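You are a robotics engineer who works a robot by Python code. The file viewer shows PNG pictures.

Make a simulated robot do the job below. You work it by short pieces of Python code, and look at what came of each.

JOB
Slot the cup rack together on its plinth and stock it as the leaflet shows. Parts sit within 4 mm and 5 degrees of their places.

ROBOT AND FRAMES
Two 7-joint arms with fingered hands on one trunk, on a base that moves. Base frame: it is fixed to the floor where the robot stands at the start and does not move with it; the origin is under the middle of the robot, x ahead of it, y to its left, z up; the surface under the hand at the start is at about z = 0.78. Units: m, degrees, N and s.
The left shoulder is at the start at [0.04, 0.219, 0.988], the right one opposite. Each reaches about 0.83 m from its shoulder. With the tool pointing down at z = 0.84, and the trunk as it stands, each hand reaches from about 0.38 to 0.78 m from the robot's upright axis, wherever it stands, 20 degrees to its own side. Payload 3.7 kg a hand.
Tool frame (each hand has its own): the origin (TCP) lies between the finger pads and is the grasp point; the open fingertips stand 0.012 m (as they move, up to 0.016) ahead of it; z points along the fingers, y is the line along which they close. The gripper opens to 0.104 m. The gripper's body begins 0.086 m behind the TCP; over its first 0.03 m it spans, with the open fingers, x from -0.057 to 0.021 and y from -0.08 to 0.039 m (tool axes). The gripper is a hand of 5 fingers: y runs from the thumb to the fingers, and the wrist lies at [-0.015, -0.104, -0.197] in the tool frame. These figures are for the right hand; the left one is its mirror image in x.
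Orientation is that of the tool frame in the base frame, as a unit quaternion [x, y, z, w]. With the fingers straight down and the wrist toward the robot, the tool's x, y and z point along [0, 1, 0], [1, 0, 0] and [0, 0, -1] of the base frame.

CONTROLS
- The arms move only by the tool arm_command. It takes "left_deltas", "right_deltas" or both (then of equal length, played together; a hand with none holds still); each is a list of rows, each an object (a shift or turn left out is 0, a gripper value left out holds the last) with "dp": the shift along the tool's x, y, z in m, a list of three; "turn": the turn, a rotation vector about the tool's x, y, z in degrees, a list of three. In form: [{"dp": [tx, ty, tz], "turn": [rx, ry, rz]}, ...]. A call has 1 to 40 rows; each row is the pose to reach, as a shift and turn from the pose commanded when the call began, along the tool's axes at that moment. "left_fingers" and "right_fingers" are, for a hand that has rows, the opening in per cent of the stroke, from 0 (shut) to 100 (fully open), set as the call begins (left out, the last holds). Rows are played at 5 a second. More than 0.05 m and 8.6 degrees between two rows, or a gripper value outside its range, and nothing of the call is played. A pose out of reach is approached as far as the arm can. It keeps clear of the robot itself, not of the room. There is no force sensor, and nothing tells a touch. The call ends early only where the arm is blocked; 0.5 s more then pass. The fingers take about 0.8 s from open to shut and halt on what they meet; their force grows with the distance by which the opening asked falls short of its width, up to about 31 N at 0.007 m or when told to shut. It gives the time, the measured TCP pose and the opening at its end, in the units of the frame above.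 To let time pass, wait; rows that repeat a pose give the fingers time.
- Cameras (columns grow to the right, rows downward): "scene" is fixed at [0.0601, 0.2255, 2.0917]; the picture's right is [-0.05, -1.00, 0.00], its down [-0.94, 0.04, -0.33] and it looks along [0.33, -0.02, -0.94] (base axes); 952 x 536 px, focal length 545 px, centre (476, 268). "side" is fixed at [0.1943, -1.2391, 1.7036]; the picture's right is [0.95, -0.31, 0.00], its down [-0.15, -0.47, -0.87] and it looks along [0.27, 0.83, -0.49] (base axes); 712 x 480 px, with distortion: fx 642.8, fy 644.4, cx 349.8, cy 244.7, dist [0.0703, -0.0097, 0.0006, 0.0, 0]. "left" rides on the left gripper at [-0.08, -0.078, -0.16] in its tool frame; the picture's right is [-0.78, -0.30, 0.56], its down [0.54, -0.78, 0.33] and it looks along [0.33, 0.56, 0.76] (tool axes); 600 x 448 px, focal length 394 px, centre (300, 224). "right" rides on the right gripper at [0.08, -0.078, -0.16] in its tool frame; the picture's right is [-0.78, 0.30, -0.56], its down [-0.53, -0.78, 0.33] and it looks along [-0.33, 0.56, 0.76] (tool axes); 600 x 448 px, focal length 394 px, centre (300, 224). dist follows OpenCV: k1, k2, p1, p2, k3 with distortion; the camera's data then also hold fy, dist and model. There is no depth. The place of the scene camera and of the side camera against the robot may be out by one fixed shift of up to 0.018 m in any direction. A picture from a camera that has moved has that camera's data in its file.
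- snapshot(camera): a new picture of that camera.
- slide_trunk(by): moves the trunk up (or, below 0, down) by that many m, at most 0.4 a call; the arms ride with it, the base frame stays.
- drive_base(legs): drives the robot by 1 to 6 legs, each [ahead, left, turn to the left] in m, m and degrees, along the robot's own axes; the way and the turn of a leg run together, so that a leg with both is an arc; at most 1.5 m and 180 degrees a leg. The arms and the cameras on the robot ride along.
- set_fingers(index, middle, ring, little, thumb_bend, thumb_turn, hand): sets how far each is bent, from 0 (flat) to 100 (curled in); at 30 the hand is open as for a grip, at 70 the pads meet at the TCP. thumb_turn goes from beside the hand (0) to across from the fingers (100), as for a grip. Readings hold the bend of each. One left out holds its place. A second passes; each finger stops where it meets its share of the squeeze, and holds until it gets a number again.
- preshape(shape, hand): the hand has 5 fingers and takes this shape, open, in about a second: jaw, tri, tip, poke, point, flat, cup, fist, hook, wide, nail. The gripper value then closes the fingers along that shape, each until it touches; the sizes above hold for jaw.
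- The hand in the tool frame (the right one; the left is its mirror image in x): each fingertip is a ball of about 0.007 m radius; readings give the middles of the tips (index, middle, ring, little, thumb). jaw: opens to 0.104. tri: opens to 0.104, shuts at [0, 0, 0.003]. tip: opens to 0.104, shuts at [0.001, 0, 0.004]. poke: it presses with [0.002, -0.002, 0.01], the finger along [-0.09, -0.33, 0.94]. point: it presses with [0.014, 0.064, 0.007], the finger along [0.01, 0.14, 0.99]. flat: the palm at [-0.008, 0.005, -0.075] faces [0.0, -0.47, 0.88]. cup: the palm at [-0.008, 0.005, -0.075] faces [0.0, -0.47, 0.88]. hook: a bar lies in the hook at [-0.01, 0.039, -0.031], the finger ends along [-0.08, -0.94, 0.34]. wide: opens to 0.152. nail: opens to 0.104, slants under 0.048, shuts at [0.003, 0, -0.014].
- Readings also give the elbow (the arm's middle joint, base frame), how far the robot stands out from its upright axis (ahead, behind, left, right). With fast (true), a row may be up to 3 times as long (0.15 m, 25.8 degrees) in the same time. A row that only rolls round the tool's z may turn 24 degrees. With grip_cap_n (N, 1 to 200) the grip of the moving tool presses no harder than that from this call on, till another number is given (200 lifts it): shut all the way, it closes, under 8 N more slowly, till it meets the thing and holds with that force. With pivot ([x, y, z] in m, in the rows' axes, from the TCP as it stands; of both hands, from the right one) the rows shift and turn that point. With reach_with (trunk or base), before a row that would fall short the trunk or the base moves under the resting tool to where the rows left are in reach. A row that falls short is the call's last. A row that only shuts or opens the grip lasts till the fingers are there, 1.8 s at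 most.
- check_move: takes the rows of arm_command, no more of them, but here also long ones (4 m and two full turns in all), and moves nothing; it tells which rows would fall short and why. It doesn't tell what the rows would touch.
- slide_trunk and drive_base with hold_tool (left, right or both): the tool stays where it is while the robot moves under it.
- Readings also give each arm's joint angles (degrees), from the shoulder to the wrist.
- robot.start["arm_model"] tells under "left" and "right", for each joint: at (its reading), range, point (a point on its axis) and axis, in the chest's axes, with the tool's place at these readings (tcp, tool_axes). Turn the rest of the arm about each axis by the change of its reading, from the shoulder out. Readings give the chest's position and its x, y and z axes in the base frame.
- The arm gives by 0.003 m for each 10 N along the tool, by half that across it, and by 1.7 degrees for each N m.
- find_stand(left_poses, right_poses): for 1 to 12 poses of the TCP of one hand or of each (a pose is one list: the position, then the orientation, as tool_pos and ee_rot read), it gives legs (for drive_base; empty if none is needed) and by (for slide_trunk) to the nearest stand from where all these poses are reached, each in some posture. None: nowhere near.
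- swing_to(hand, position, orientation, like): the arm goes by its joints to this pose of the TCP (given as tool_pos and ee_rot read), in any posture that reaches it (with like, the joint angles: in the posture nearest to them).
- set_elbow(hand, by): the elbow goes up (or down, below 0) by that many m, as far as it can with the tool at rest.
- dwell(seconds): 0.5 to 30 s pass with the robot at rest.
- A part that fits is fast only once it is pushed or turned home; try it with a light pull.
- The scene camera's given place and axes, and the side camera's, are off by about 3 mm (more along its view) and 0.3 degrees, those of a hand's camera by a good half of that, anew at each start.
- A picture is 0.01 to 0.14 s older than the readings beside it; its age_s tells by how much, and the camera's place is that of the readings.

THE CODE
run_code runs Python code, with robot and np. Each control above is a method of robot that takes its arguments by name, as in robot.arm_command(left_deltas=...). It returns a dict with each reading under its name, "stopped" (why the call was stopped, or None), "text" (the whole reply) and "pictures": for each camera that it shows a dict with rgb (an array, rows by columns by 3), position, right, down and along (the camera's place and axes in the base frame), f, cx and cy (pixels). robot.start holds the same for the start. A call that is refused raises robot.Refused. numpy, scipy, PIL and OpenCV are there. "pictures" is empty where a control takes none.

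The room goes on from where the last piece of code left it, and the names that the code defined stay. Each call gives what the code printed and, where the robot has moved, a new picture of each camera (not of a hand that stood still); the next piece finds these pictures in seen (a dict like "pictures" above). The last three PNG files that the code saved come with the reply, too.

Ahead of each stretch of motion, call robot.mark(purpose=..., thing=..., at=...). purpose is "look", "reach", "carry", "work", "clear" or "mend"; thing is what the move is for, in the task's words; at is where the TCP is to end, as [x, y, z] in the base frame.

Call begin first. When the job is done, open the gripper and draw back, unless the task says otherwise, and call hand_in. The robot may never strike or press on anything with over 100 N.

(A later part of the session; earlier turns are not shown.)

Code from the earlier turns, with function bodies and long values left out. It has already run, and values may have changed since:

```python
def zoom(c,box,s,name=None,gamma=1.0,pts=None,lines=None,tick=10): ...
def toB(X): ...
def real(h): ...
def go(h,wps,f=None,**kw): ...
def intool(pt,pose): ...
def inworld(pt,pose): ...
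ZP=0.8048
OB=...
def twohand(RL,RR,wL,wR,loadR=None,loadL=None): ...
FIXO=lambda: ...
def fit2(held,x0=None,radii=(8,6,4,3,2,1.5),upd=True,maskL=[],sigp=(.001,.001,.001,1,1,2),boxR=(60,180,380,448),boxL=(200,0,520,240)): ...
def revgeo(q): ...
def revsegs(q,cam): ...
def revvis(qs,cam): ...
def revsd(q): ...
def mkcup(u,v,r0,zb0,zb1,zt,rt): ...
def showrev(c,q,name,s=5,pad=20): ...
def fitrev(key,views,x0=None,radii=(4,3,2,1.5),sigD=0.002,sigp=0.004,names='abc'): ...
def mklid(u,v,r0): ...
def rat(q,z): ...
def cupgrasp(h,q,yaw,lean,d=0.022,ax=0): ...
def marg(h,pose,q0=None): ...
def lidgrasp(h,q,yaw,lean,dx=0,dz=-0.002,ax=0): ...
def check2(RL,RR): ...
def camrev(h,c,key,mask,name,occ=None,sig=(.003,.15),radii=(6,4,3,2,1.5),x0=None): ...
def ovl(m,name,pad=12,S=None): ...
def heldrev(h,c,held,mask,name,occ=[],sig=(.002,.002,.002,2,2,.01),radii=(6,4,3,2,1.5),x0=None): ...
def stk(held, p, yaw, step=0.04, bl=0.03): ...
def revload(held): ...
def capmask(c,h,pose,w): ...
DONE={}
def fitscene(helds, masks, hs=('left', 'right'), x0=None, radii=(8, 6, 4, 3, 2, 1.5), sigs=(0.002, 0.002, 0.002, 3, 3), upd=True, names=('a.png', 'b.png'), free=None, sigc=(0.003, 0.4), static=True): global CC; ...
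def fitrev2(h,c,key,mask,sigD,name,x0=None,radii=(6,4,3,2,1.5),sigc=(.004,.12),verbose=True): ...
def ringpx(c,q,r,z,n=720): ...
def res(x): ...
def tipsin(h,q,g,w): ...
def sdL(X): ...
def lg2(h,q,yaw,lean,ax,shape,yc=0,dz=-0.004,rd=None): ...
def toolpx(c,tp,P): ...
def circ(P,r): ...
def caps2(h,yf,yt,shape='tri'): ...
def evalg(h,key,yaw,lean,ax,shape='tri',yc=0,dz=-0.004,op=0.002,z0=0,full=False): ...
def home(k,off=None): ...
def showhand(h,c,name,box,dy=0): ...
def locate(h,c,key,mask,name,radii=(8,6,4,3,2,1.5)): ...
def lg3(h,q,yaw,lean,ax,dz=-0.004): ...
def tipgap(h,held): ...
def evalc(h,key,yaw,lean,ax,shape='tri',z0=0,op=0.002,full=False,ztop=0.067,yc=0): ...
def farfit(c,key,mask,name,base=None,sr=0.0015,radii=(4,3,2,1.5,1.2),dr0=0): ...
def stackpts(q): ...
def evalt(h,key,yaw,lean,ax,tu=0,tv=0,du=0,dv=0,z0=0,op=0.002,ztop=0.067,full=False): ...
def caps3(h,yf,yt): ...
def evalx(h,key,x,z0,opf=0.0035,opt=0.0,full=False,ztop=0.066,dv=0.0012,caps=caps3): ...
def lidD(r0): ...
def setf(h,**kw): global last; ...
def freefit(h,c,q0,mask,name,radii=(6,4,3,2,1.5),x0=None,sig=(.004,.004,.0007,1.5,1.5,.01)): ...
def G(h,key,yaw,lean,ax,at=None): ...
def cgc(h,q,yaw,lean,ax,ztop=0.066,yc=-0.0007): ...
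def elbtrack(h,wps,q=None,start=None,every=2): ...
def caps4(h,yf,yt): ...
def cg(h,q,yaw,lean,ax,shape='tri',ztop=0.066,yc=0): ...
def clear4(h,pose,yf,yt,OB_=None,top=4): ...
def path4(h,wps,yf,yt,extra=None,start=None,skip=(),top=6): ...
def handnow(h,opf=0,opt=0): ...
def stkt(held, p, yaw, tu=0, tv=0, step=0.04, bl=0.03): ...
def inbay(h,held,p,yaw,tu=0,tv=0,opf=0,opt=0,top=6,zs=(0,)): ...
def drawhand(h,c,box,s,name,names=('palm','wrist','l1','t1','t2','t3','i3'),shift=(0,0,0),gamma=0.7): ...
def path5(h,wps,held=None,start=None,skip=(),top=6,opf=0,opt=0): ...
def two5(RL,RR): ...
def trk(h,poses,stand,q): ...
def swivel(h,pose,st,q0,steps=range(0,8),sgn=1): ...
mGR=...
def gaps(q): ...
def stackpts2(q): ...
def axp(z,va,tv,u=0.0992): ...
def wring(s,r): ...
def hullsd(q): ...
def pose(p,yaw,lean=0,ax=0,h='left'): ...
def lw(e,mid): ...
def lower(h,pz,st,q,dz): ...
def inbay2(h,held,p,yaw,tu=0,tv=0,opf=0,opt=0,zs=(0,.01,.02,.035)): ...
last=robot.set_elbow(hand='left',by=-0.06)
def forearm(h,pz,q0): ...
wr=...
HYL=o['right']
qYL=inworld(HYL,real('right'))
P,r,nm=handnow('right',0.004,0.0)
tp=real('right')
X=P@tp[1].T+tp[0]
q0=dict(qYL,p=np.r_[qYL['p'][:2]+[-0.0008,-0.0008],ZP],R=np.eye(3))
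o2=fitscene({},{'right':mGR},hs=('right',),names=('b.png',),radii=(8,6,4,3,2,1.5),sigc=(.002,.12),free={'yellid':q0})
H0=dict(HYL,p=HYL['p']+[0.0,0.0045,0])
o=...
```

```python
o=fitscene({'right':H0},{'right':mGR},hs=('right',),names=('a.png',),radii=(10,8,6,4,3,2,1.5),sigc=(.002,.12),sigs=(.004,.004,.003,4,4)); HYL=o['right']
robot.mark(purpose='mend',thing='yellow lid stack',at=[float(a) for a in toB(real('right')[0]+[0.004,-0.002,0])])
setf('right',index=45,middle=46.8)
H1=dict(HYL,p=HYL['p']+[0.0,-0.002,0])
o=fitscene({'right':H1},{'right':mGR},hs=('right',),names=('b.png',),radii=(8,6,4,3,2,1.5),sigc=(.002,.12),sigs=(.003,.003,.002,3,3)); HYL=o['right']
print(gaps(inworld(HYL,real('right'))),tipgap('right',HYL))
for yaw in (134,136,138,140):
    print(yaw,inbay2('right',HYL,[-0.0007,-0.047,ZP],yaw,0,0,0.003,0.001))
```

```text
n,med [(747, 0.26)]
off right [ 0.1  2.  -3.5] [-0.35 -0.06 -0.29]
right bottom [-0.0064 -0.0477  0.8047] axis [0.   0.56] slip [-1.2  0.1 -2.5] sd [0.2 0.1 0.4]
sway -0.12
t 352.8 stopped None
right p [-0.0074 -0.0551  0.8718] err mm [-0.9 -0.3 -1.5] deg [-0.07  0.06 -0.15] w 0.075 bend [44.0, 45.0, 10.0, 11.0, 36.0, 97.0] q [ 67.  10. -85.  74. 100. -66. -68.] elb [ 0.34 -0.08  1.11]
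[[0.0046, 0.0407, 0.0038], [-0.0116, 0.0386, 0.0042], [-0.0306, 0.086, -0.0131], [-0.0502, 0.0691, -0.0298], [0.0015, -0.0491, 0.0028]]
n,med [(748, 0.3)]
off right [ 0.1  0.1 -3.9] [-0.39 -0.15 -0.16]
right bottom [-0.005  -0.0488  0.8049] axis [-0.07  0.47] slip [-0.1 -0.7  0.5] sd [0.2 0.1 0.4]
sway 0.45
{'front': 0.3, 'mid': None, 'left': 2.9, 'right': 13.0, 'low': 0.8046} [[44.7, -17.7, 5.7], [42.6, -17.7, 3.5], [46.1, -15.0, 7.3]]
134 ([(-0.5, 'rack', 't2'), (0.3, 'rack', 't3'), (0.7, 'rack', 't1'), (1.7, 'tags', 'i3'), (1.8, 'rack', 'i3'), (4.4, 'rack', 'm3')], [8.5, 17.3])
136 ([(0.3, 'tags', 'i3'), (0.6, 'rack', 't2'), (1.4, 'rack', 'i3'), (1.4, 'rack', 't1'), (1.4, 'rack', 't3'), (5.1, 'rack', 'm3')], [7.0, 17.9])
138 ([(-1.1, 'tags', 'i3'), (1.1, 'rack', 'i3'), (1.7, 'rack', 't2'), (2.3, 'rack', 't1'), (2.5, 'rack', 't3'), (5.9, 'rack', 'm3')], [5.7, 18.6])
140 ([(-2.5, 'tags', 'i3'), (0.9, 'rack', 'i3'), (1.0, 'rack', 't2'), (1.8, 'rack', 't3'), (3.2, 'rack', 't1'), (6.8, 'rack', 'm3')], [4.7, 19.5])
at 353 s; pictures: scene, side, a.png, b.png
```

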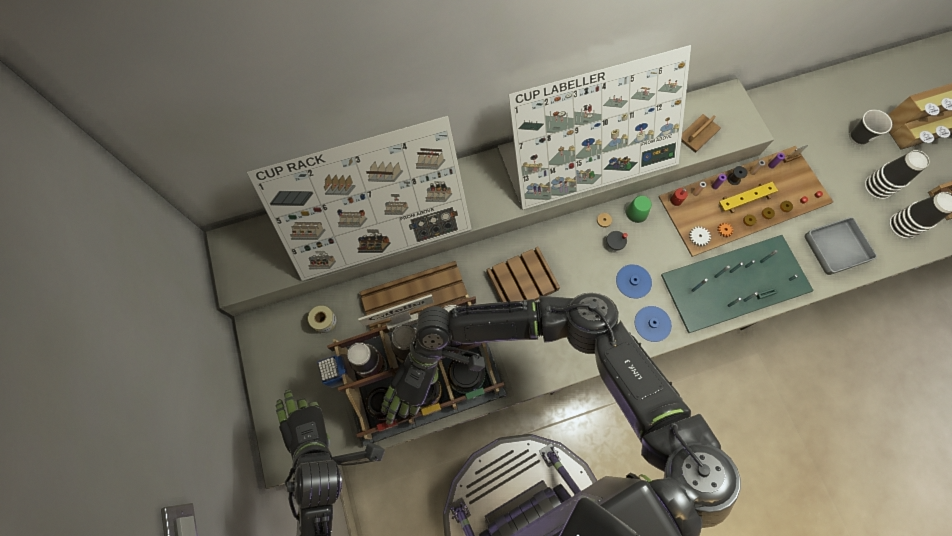

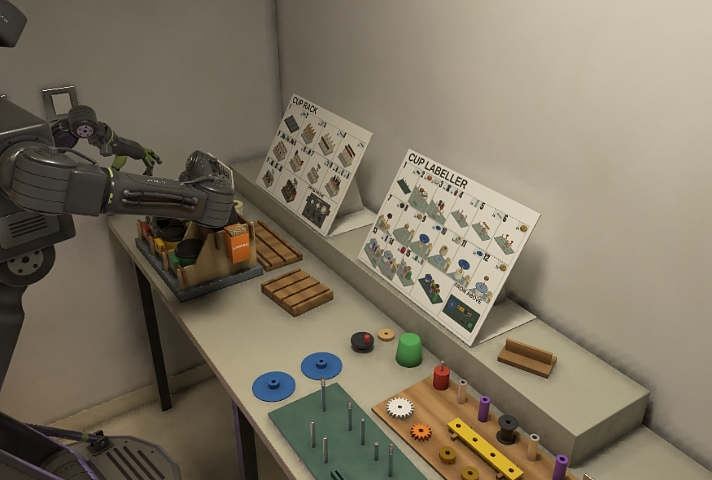

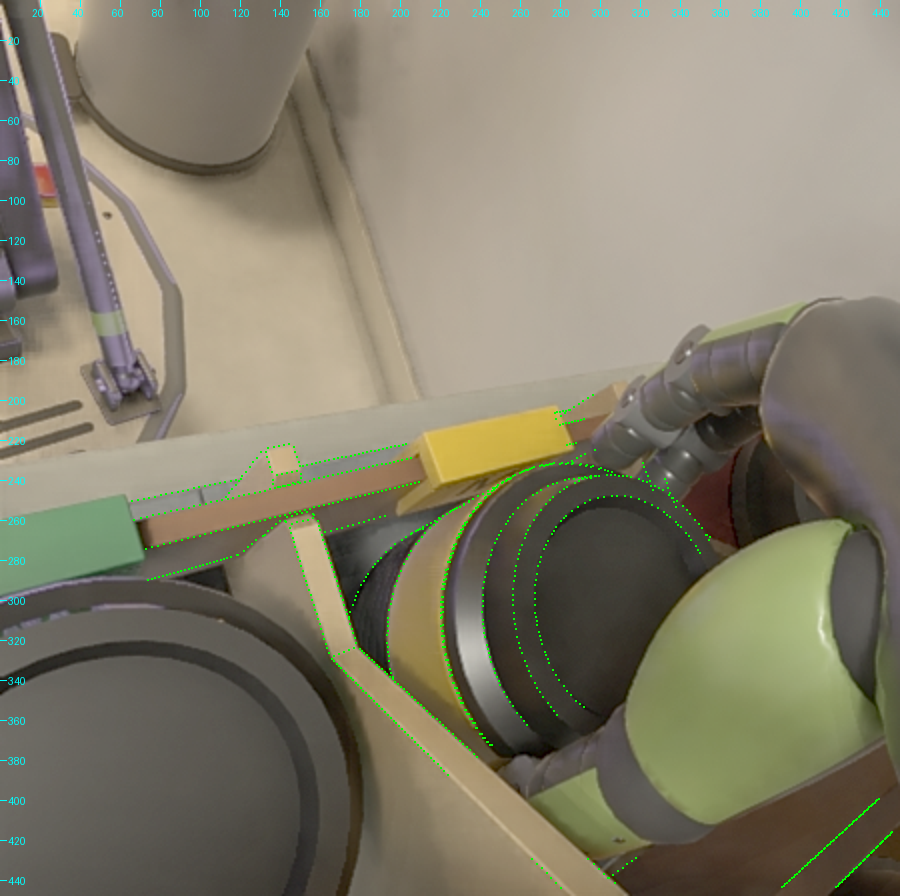

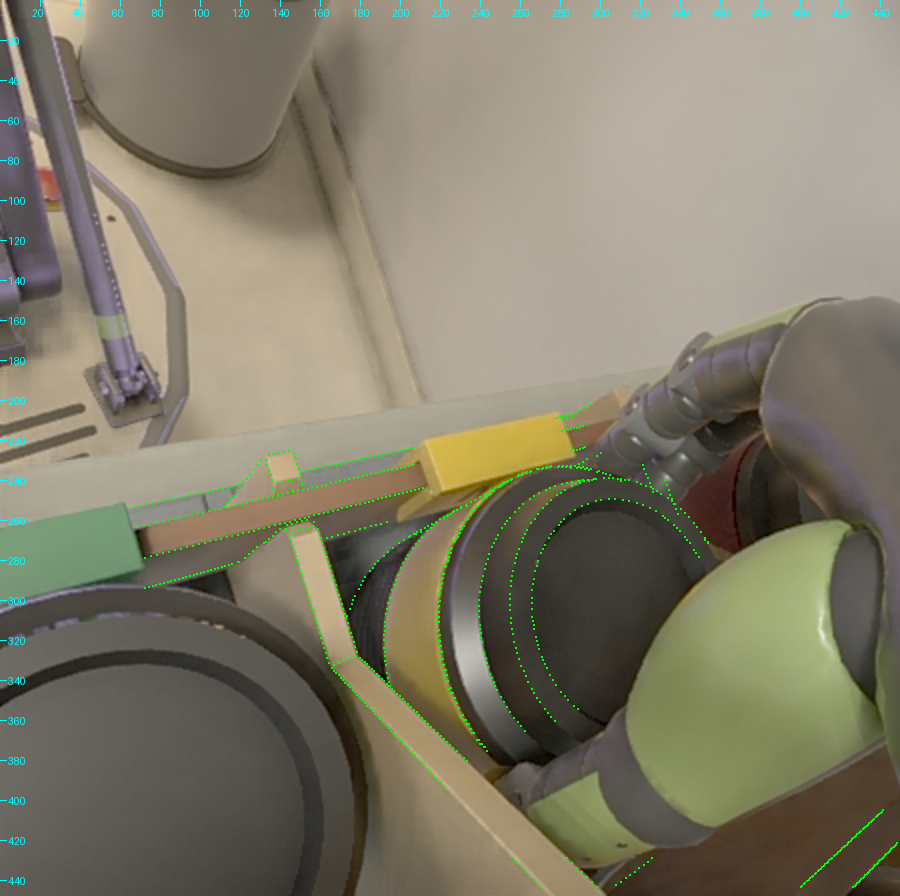

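```python
b=inworld(HYL,real('right'))['p']
wr=[stkt(HYL,b+[0.0008,0.0008,0.003],134,-0.3,0.3,0.002,0.001),stkt(HYL,[0.0,-0.046,ZP+0.0035],135,-1.1,0,0.003,0)]
print(inbay2('right',HYL,[0.0,-0.046,ZP+0.0035],135,-1.1,0,0.003,0.0))
robot.mark(purpose='mend',thing='yellow lid stack',at=[float(a) for a in toB(wr[-1][0])])
go('right',wr)
o=fitscene({'right':HYL},{'right':mGR},hs=('right',),names=('b.png',),radii=(6,4,3,2,1.5),sigc=(.002,.12)); HYL=o['right']; qYL=inworld(HYL,real('right'))
print(gaps(qYL),tipgap('right',HYL),last['right_fingertips'])
zoom(CC['right'],(190,180,370,290),6,'a.png',gamma=0.5,tick=20)
```

```text
([(1.6, 'rack', 't2'), (2.4, 'rack', 't3'), (2.6, 'tags', 'i3'), (3.2, 'rack', 't1'), (4.7, 'rack', 'i3'), (6.3, 'rack', 'm3')], [6.5, 22.2])
rows 3
t 353.9 stopped None
right p [-0.0036 -0.0535  0.8765] err mm [-1.1 -0.9 -0.1] deg [-0.12 -0.13  0.26] w 0.074 bend [45.0, 45.0, 10.0, 11.0, 37.0, 97.0] q [ 67.   9. -85.  73. 100. -68. -69.] elb [ 0.33 -0.07  1.12]
n,med [(749, 0.24)]
off right [ 0.1 -0.3 -3.3] [-0.19 -0.19 -0.08]
right bottom [-0.0006 -0.0445  0.8087] axis [ 0.04 -1.02] slip [ 1.   0.6 -0.2] sd [0.2 0.1 0.3]
sway 0.17
{'front': 3.3, 'mid': None, 'left': 7.4, 'right': 8.5, 'low': 0.808} [[45.6, -17.5, 6.6], [43.6, -17.8, 4.5], [45.5, -14.4, 6.8]] [[0.0063, 0.0402, 0.0038], [-0.0116, 0.0386, 0.0042], [-0.0306, 0.086, -0.0131], [-0.0502, 0.0691, -0.0298], [0.0016, -0.0495, 0.0028]]
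at 354 s; pictures: scene, right, side, b.png, a.png
```

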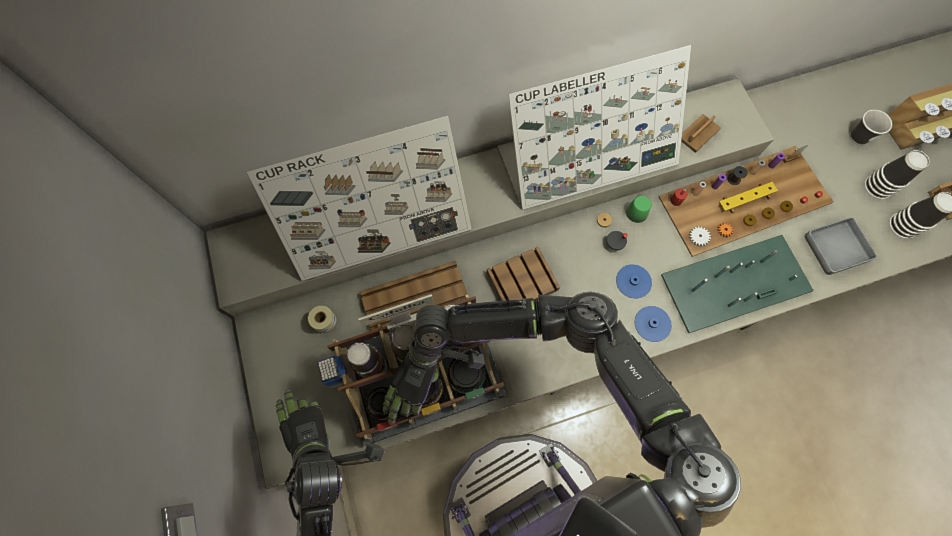

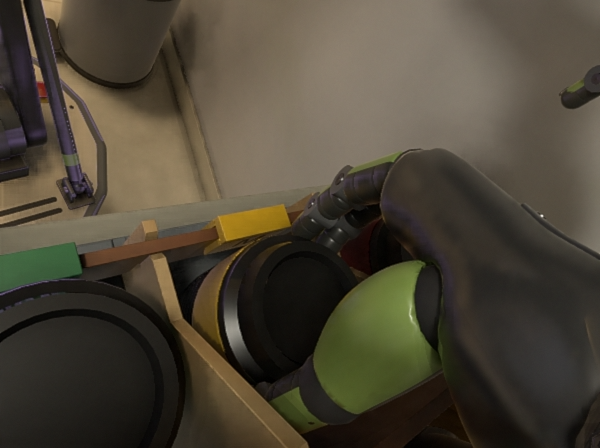

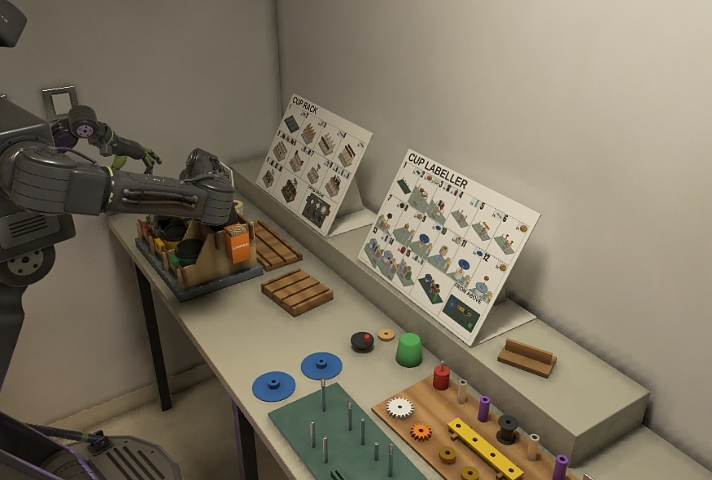

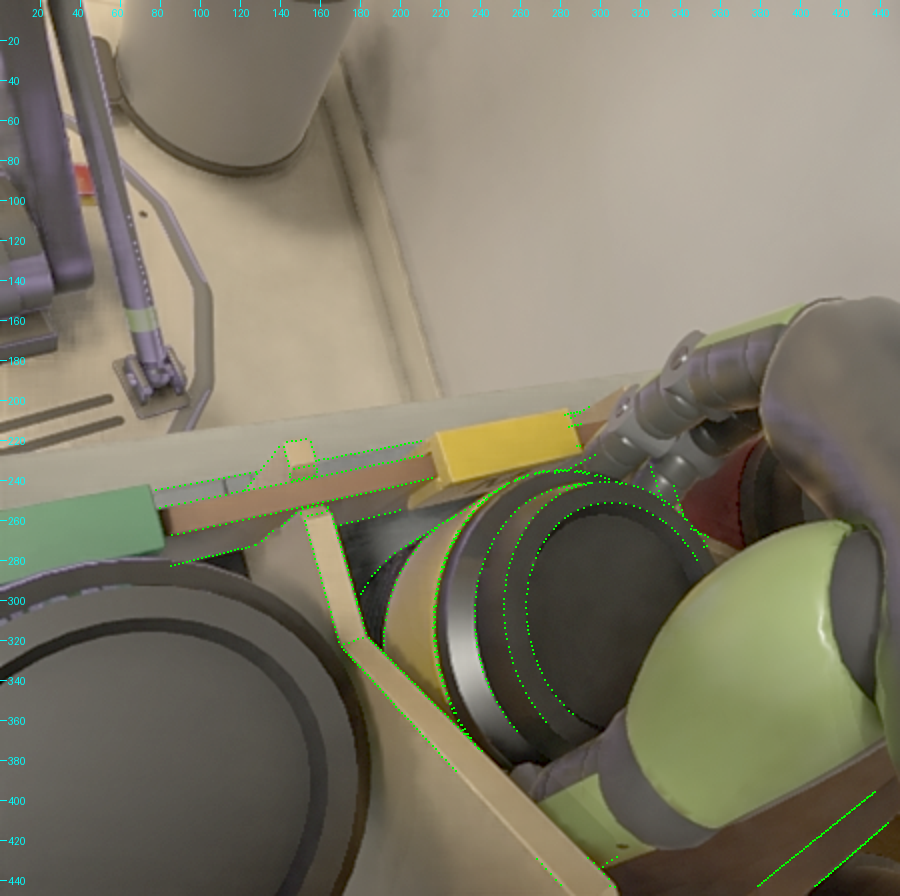

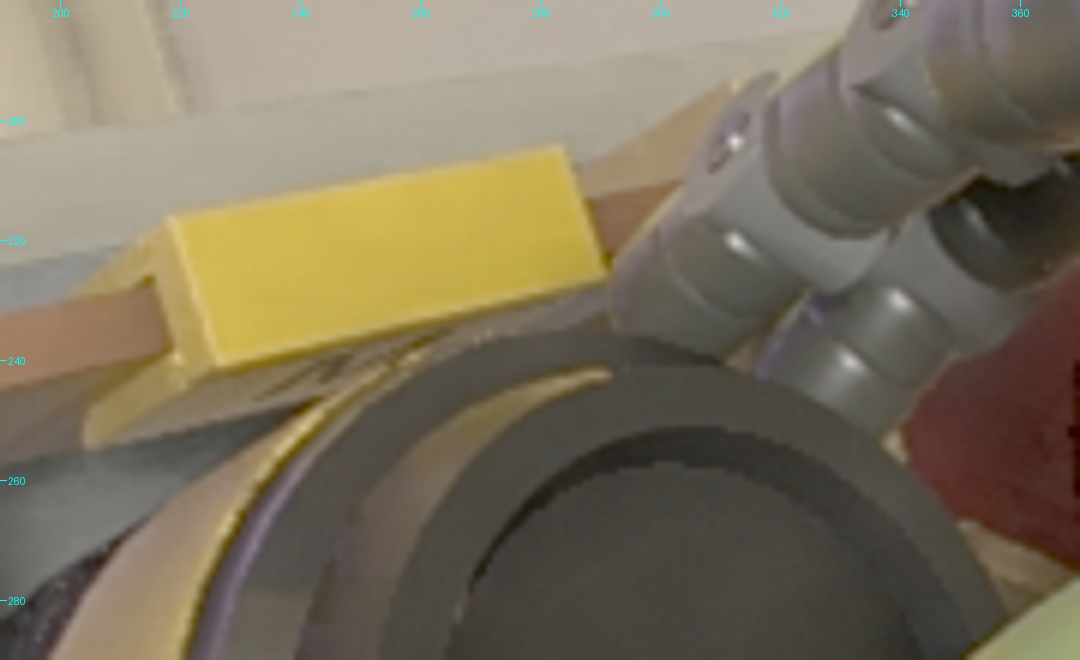

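```python
import inspect
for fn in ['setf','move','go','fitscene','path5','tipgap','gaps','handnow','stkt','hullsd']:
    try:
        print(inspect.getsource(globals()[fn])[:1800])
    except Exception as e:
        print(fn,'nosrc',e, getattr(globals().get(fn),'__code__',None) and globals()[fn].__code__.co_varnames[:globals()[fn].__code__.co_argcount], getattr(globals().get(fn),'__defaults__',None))
print(HYL if not isinstance(HYL,dict) else {k:(v if np.size(v)<20 else '...') for k,v in HYL.items()})
print(qYL)
print(DONE.keys() if isinstance(DONE,dict) else DONE)
print({k:v for k,v in last.items() if k not in('pictures','text')})
```

```text
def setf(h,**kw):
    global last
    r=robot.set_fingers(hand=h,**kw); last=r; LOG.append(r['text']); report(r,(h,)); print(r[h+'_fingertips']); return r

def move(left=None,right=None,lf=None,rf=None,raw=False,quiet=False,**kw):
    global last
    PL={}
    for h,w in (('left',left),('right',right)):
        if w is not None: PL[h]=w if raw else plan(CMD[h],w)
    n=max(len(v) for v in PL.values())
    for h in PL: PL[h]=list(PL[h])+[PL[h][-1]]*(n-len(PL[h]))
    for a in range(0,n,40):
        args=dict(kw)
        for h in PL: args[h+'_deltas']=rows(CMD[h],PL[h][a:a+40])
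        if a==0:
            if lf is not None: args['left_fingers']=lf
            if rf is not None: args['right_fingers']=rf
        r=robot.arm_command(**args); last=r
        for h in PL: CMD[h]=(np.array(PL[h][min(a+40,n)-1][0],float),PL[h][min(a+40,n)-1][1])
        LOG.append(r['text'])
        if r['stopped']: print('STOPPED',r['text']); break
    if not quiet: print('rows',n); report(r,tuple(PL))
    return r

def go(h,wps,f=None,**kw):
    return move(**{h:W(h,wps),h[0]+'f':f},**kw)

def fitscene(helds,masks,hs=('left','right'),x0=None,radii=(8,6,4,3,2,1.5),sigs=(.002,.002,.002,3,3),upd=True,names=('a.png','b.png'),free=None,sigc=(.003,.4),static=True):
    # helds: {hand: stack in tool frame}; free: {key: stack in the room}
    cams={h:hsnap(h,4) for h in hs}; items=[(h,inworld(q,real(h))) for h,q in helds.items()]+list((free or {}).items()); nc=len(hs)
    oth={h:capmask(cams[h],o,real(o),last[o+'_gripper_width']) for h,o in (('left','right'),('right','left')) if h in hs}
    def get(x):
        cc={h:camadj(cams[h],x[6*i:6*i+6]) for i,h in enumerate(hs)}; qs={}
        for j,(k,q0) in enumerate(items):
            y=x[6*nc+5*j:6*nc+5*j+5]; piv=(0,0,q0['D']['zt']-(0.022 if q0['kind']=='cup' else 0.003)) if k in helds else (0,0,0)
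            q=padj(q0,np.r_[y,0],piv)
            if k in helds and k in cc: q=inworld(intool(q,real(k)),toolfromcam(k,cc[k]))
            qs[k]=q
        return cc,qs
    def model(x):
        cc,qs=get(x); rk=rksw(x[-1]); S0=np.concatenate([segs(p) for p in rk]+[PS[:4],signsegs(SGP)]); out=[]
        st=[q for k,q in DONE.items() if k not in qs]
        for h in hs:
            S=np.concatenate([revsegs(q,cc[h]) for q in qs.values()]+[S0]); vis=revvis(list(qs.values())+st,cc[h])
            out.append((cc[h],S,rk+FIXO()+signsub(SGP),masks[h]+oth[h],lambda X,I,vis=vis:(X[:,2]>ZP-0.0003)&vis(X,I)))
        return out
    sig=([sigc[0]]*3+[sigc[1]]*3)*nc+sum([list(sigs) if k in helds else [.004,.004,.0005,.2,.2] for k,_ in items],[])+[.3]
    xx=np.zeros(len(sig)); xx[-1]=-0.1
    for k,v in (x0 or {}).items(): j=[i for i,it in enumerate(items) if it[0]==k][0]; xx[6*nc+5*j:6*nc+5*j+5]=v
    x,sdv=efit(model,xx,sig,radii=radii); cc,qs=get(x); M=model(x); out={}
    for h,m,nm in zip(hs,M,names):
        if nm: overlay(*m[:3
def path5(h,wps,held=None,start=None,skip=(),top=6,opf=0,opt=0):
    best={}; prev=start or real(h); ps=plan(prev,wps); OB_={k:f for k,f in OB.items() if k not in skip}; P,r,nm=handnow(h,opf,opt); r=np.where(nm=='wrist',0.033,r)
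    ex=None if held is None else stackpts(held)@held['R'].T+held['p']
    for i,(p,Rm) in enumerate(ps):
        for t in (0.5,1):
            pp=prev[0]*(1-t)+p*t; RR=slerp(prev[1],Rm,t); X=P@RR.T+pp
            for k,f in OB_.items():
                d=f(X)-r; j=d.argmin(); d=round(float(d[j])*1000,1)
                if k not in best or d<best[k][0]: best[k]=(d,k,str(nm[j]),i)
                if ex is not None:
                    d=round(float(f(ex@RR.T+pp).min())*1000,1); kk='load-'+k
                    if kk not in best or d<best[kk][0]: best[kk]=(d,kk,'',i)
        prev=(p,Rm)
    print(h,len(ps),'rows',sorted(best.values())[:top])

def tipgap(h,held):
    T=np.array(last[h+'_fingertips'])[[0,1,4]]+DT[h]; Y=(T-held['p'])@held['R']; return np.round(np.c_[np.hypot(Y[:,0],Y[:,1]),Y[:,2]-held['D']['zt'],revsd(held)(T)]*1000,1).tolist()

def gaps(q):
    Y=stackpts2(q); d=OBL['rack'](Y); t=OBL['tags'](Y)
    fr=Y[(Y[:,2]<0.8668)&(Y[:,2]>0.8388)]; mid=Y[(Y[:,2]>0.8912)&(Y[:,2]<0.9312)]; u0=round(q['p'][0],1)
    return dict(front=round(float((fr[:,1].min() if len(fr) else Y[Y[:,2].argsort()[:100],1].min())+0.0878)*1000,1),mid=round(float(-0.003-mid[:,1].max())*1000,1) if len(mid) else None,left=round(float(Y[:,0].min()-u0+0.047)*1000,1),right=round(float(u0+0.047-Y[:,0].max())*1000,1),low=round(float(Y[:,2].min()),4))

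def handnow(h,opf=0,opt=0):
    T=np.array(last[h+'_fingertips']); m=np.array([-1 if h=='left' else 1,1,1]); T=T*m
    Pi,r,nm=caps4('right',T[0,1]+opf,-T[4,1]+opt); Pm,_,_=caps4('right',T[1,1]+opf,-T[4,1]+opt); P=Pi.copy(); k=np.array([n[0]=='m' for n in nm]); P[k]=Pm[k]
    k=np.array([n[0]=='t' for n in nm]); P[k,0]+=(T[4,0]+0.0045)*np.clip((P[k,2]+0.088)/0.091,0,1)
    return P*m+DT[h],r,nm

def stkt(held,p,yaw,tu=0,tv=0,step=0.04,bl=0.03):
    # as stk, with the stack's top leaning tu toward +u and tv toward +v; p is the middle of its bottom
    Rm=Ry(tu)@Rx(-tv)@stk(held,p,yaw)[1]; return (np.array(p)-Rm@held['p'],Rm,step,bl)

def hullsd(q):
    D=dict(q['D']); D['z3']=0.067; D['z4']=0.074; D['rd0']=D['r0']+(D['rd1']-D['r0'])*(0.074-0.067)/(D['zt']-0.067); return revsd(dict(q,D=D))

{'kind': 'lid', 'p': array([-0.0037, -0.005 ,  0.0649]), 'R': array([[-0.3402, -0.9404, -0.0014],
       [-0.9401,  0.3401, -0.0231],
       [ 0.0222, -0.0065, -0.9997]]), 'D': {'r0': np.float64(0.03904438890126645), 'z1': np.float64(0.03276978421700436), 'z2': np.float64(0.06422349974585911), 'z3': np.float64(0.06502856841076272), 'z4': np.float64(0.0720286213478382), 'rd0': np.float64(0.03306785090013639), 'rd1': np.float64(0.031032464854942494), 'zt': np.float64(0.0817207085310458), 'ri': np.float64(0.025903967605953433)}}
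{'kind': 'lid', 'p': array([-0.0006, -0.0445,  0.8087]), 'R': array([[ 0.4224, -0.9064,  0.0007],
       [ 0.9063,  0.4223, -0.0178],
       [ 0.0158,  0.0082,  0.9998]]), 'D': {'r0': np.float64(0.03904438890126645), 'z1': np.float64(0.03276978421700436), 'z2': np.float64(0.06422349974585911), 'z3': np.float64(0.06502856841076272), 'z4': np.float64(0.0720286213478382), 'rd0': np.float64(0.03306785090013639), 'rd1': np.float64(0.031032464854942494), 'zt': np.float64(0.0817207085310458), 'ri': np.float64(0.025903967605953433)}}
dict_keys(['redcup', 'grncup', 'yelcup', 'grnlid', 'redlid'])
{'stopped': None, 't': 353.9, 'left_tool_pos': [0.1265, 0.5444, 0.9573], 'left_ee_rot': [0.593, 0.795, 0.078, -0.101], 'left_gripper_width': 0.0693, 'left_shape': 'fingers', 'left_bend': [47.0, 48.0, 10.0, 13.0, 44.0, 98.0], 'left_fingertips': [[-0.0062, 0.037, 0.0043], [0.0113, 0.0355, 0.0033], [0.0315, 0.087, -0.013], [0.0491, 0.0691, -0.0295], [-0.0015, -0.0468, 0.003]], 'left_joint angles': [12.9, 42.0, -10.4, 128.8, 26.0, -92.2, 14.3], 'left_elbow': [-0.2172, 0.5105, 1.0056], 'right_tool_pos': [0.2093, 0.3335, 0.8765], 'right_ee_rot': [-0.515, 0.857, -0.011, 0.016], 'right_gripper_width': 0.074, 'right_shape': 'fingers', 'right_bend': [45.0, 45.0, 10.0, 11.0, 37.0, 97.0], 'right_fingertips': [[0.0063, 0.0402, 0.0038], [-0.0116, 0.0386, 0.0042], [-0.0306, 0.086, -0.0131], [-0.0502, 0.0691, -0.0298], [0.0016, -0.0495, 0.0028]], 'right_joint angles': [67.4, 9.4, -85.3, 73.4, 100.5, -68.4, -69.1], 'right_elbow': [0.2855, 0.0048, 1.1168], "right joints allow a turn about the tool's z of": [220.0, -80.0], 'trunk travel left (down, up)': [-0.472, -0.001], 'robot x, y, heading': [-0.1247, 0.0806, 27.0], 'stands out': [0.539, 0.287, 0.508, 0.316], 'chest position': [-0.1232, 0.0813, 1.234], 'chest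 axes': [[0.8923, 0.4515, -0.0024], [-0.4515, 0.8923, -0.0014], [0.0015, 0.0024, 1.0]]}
at 354 s; pictures: none, as the robot has not moved
```

```python
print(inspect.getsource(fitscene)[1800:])
print(gaps(qYL)); print(tipgap('right',HYL))
pR=real('right'); print(pR)
P,r,nm=handnow('right'); X=P@pR[1].T+pR[0]
for k,f in OB.items():
    d=f(X)-r; j=d.argmin(); print(k,round(float(d[j])*1000,1),nm[j],np.round(X[j],4))
res=fitscene({'right':HYL},{'right':mGR},hs=('right',),names=('b.png',),radii=(8,6,4,3,2,1.5),sigc=(.002,.12),upd=False)
```

```text
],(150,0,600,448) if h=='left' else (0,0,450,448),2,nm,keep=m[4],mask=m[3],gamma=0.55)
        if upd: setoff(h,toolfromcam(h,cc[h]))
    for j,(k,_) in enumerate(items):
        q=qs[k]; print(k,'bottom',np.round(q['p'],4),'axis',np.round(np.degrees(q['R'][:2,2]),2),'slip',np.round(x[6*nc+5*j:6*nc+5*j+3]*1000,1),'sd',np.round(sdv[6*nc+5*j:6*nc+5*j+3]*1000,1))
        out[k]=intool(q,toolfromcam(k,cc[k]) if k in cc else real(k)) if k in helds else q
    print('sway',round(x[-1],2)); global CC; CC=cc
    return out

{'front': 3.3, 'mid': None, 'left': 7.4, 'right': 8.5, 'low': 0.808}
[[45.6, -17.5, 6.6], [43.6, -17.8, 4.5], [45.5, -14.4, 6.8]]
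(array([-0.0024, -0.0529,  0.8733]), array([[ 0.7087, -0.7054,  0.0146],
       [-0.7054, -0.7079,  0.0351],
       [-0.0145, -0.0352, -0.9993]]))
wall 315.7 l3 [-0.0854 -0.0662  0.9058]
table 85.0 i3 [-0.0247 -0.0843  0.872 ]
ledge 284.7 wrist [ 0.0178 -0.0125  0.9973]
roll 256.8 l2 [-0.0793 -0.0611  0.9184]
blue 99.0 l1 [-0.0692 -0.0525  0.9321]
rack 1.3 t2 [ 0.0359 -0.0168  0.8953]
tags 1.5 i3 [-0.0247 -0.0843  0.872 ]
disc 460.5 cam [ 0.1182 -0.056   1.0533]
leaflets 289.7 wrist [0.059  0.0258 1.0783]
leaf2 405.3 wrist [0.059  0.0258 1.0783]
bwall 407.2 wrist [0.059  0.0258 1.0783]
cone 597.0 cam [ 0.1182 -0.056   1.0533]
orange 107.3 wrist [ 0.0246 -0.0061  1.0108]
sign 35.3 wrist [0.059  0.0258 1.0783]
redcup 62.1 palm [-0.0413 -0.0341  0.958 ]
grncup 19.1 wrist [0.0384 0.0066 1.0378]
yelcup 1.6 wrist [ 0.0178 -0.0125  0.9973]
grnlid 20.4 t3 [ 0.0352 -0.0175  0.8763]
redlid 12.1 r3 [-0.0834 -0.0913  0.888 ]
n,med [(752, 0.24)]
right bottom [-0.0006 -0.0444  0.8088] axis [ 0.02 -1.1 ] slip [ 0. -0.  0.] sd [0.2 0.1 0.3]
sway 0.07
at 354 s; pictures: b.png
```

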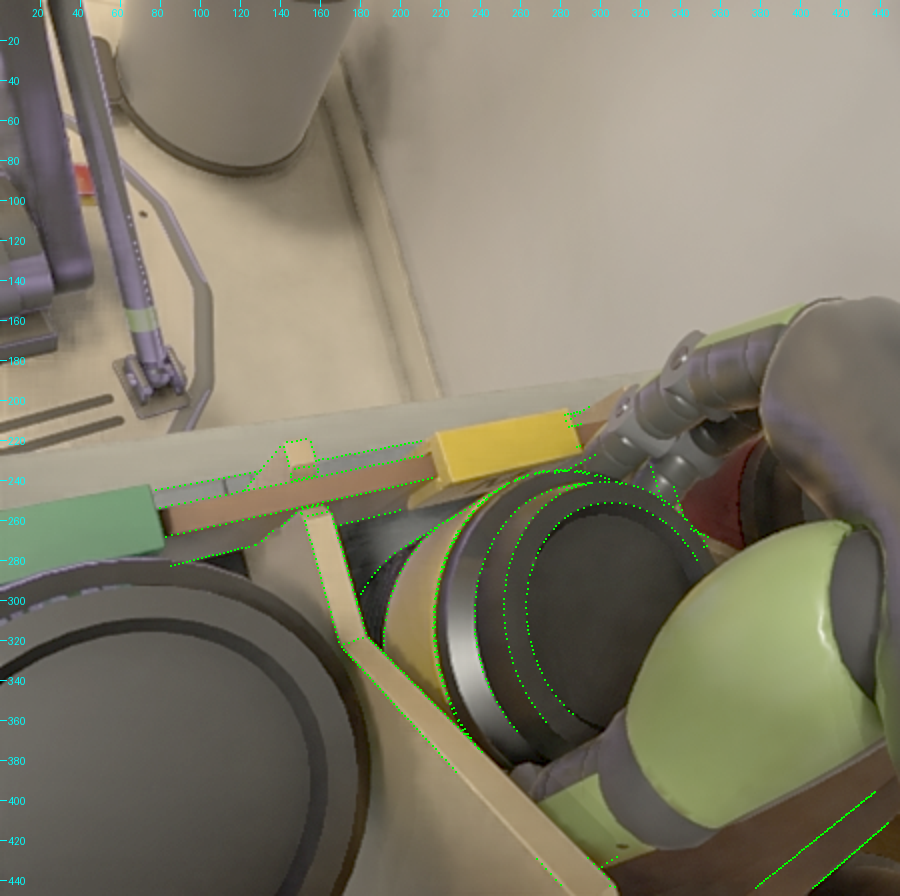

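```python
robot.mark(purpose='clear',thing='yellow lid stack',at=[float(x) for x in last['right_tool_pos']])
setf('right',index=43,middle=44.7)
q0=dict(qYL); q0['p']=np.array([-0.001,-0.045,ZP]); q0['R']=np.eye(3)
res=fitscene({}, {'right':mGR},hs=('right',),names=('b.png',),radii=(8,6,4,3,2,1.5),sigc=(.002,.12),free={'yellid':q0},upd=False)
```

```text
t 354.8 stopped None
right p [-0.0039 -0.0536  0.8767] err mm [-1.3 -0.9  0.1] deg [-0.23 -0.16  0.11] w 0.0762 bend [43.0, 44.0, 10.0, 11.0, 36.0, 97.0] q [ 67.   9. -85.  73. 100. -68. -69.] elb [ 0.33 -0.07  1.12]
[[0.0058, 0.0433, 0.0035], [-0.0114, 0.0416, 0.0039], [-0.0306, 0.086, -0.0131], [-0.0502, 0.0691, -0.0298], [0.0021, -0.0489, 0.0023]]
n,med [(746, 0.24)]
yellid bottom [-0.0028 -0.0472  0.8052] axis [-0.06  0.09] slip [-1.8 -2.2  0.4] sd [0.3 0.1 0.3]
sway 0.15
at 355 s; pictures: scene, side, b.png
```

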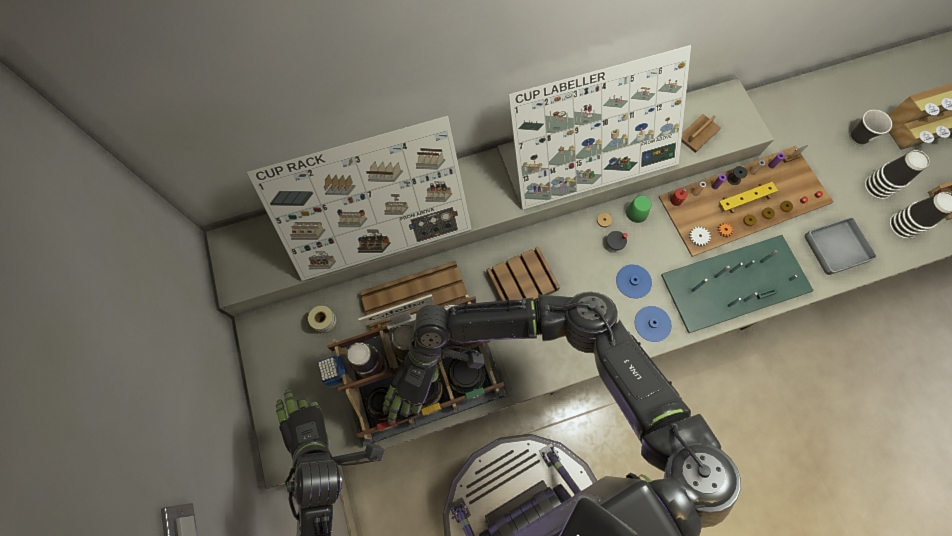

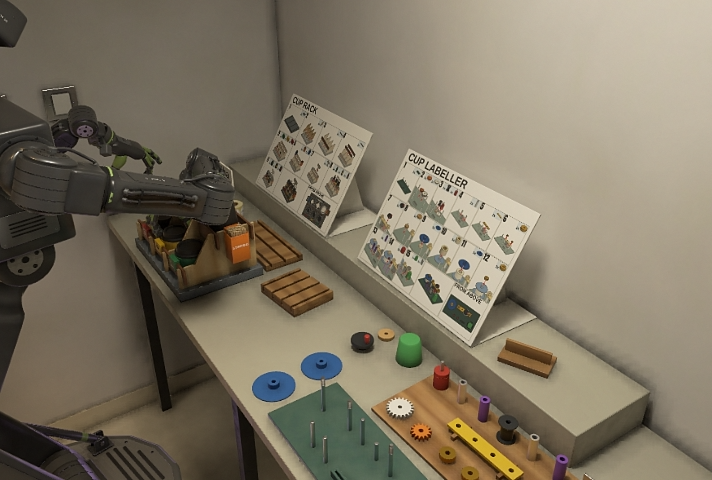

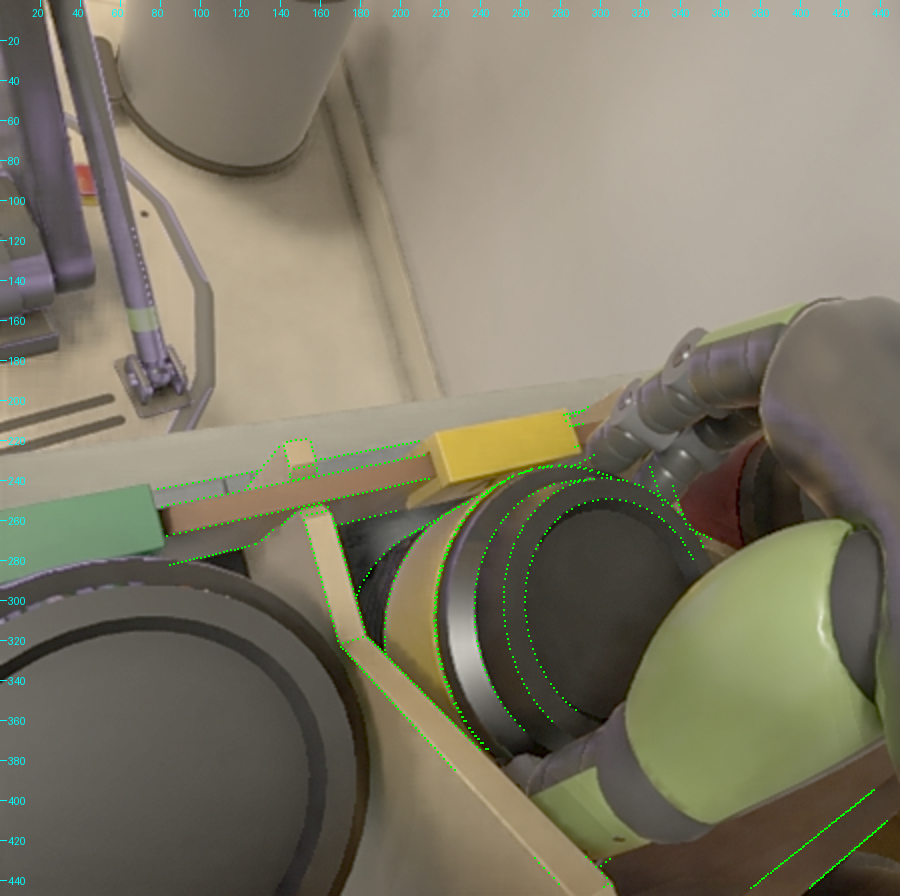

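```python
for x0 in ([0,0,0,0,0],[0,0,-0.003,0,0]):
    res=fitscene({'right':HYL},{'right':mGR},hs=('right',),names=('b.png',),radii=(8,6,4,3,2,1.5),sigc=(.002,.12),sigs=(.003,.003,.004,3,3),upd=False,x0={'right':x0})
print(tipgap('right',res['right']))
```

```text
n,med [(744, 0.23)]
right bottom [-0.0026 -0.0472  0.8055] axis [-0.12  0.08] slip [-2.2 -1.3 -3.7] sd [0.2 0.1 0.4]
sway 0.14
n,med [(745, 0.23)]
right bottom [-0.0026 -0.0472  0.8055] axis [-0.11  0.08] slip [-2.3 -1.3 -3.7] sd [0.2 0.1 0.4]
sway 0.13
[[46.0, -14.3, 7.3], [43.8, -14.3, 5.3], [47.7, -9.7, 11.1]]
at 355 s; pictures: b.png
```

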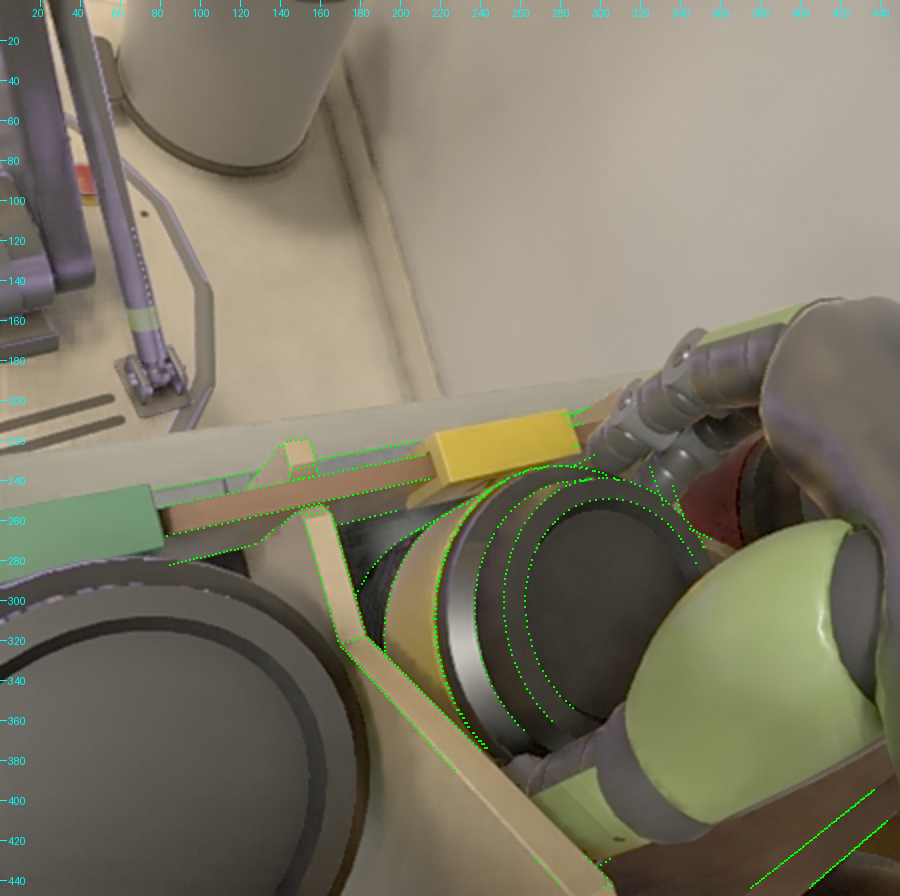

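```python
qS=inworld(res['right'],real('right'))
robot.mark(purpose='work',thing='yellow lid stack',at=[float(x) for x in last['right_tool_pos']])
setf('right',middle=46.3)
res=fitscene({'right':intool(qS,real('right'))},{'right':mGR},hs=('right',),names=('b.png',),radii=(8,6,4,3,2,1.5),sigc=(.002,.12),sigs=(.003,.003,.004,3,3),upd=False)
print(tipgap('right',res['right']))
```

```text
t 355.9 stopped None
right p [-0.0039 -0.0536  0.8766] err mm [-1.3 -0.9  0. ] deg [-0.23 -0.16  0.11] w 0.0796 bend [43.0, 48.0, 10.0, 11.0, 38.0, 97.0] q [ 67.   9. -85.  73. 100. -68. -69.] elb [ 0.33 -0.07  1.12]
[[0.0058, 0.0433, 0.0035], [-0.0115, 0.0359, 0.0043], [-0.0306, 0.086, -0.0131], [-0.0502, 0.0691, -0.0298], [0.0013, -0.0525, 0.0017]]
n,med [(745, 0.23)]
right bottom [-0.0007 -0.0438  0.8053] axis [0.07 0.15] slip [ 2.1  3.5 -0.1] sd [0.2 0.1 0.4]
sway 0.1
[[50.1, -14.3, 11.3], [41.9, -14.6, 3.5], [47.3, -8.7, 11.5]]
at 356 s; pictures: scene, right, side, b.png
```

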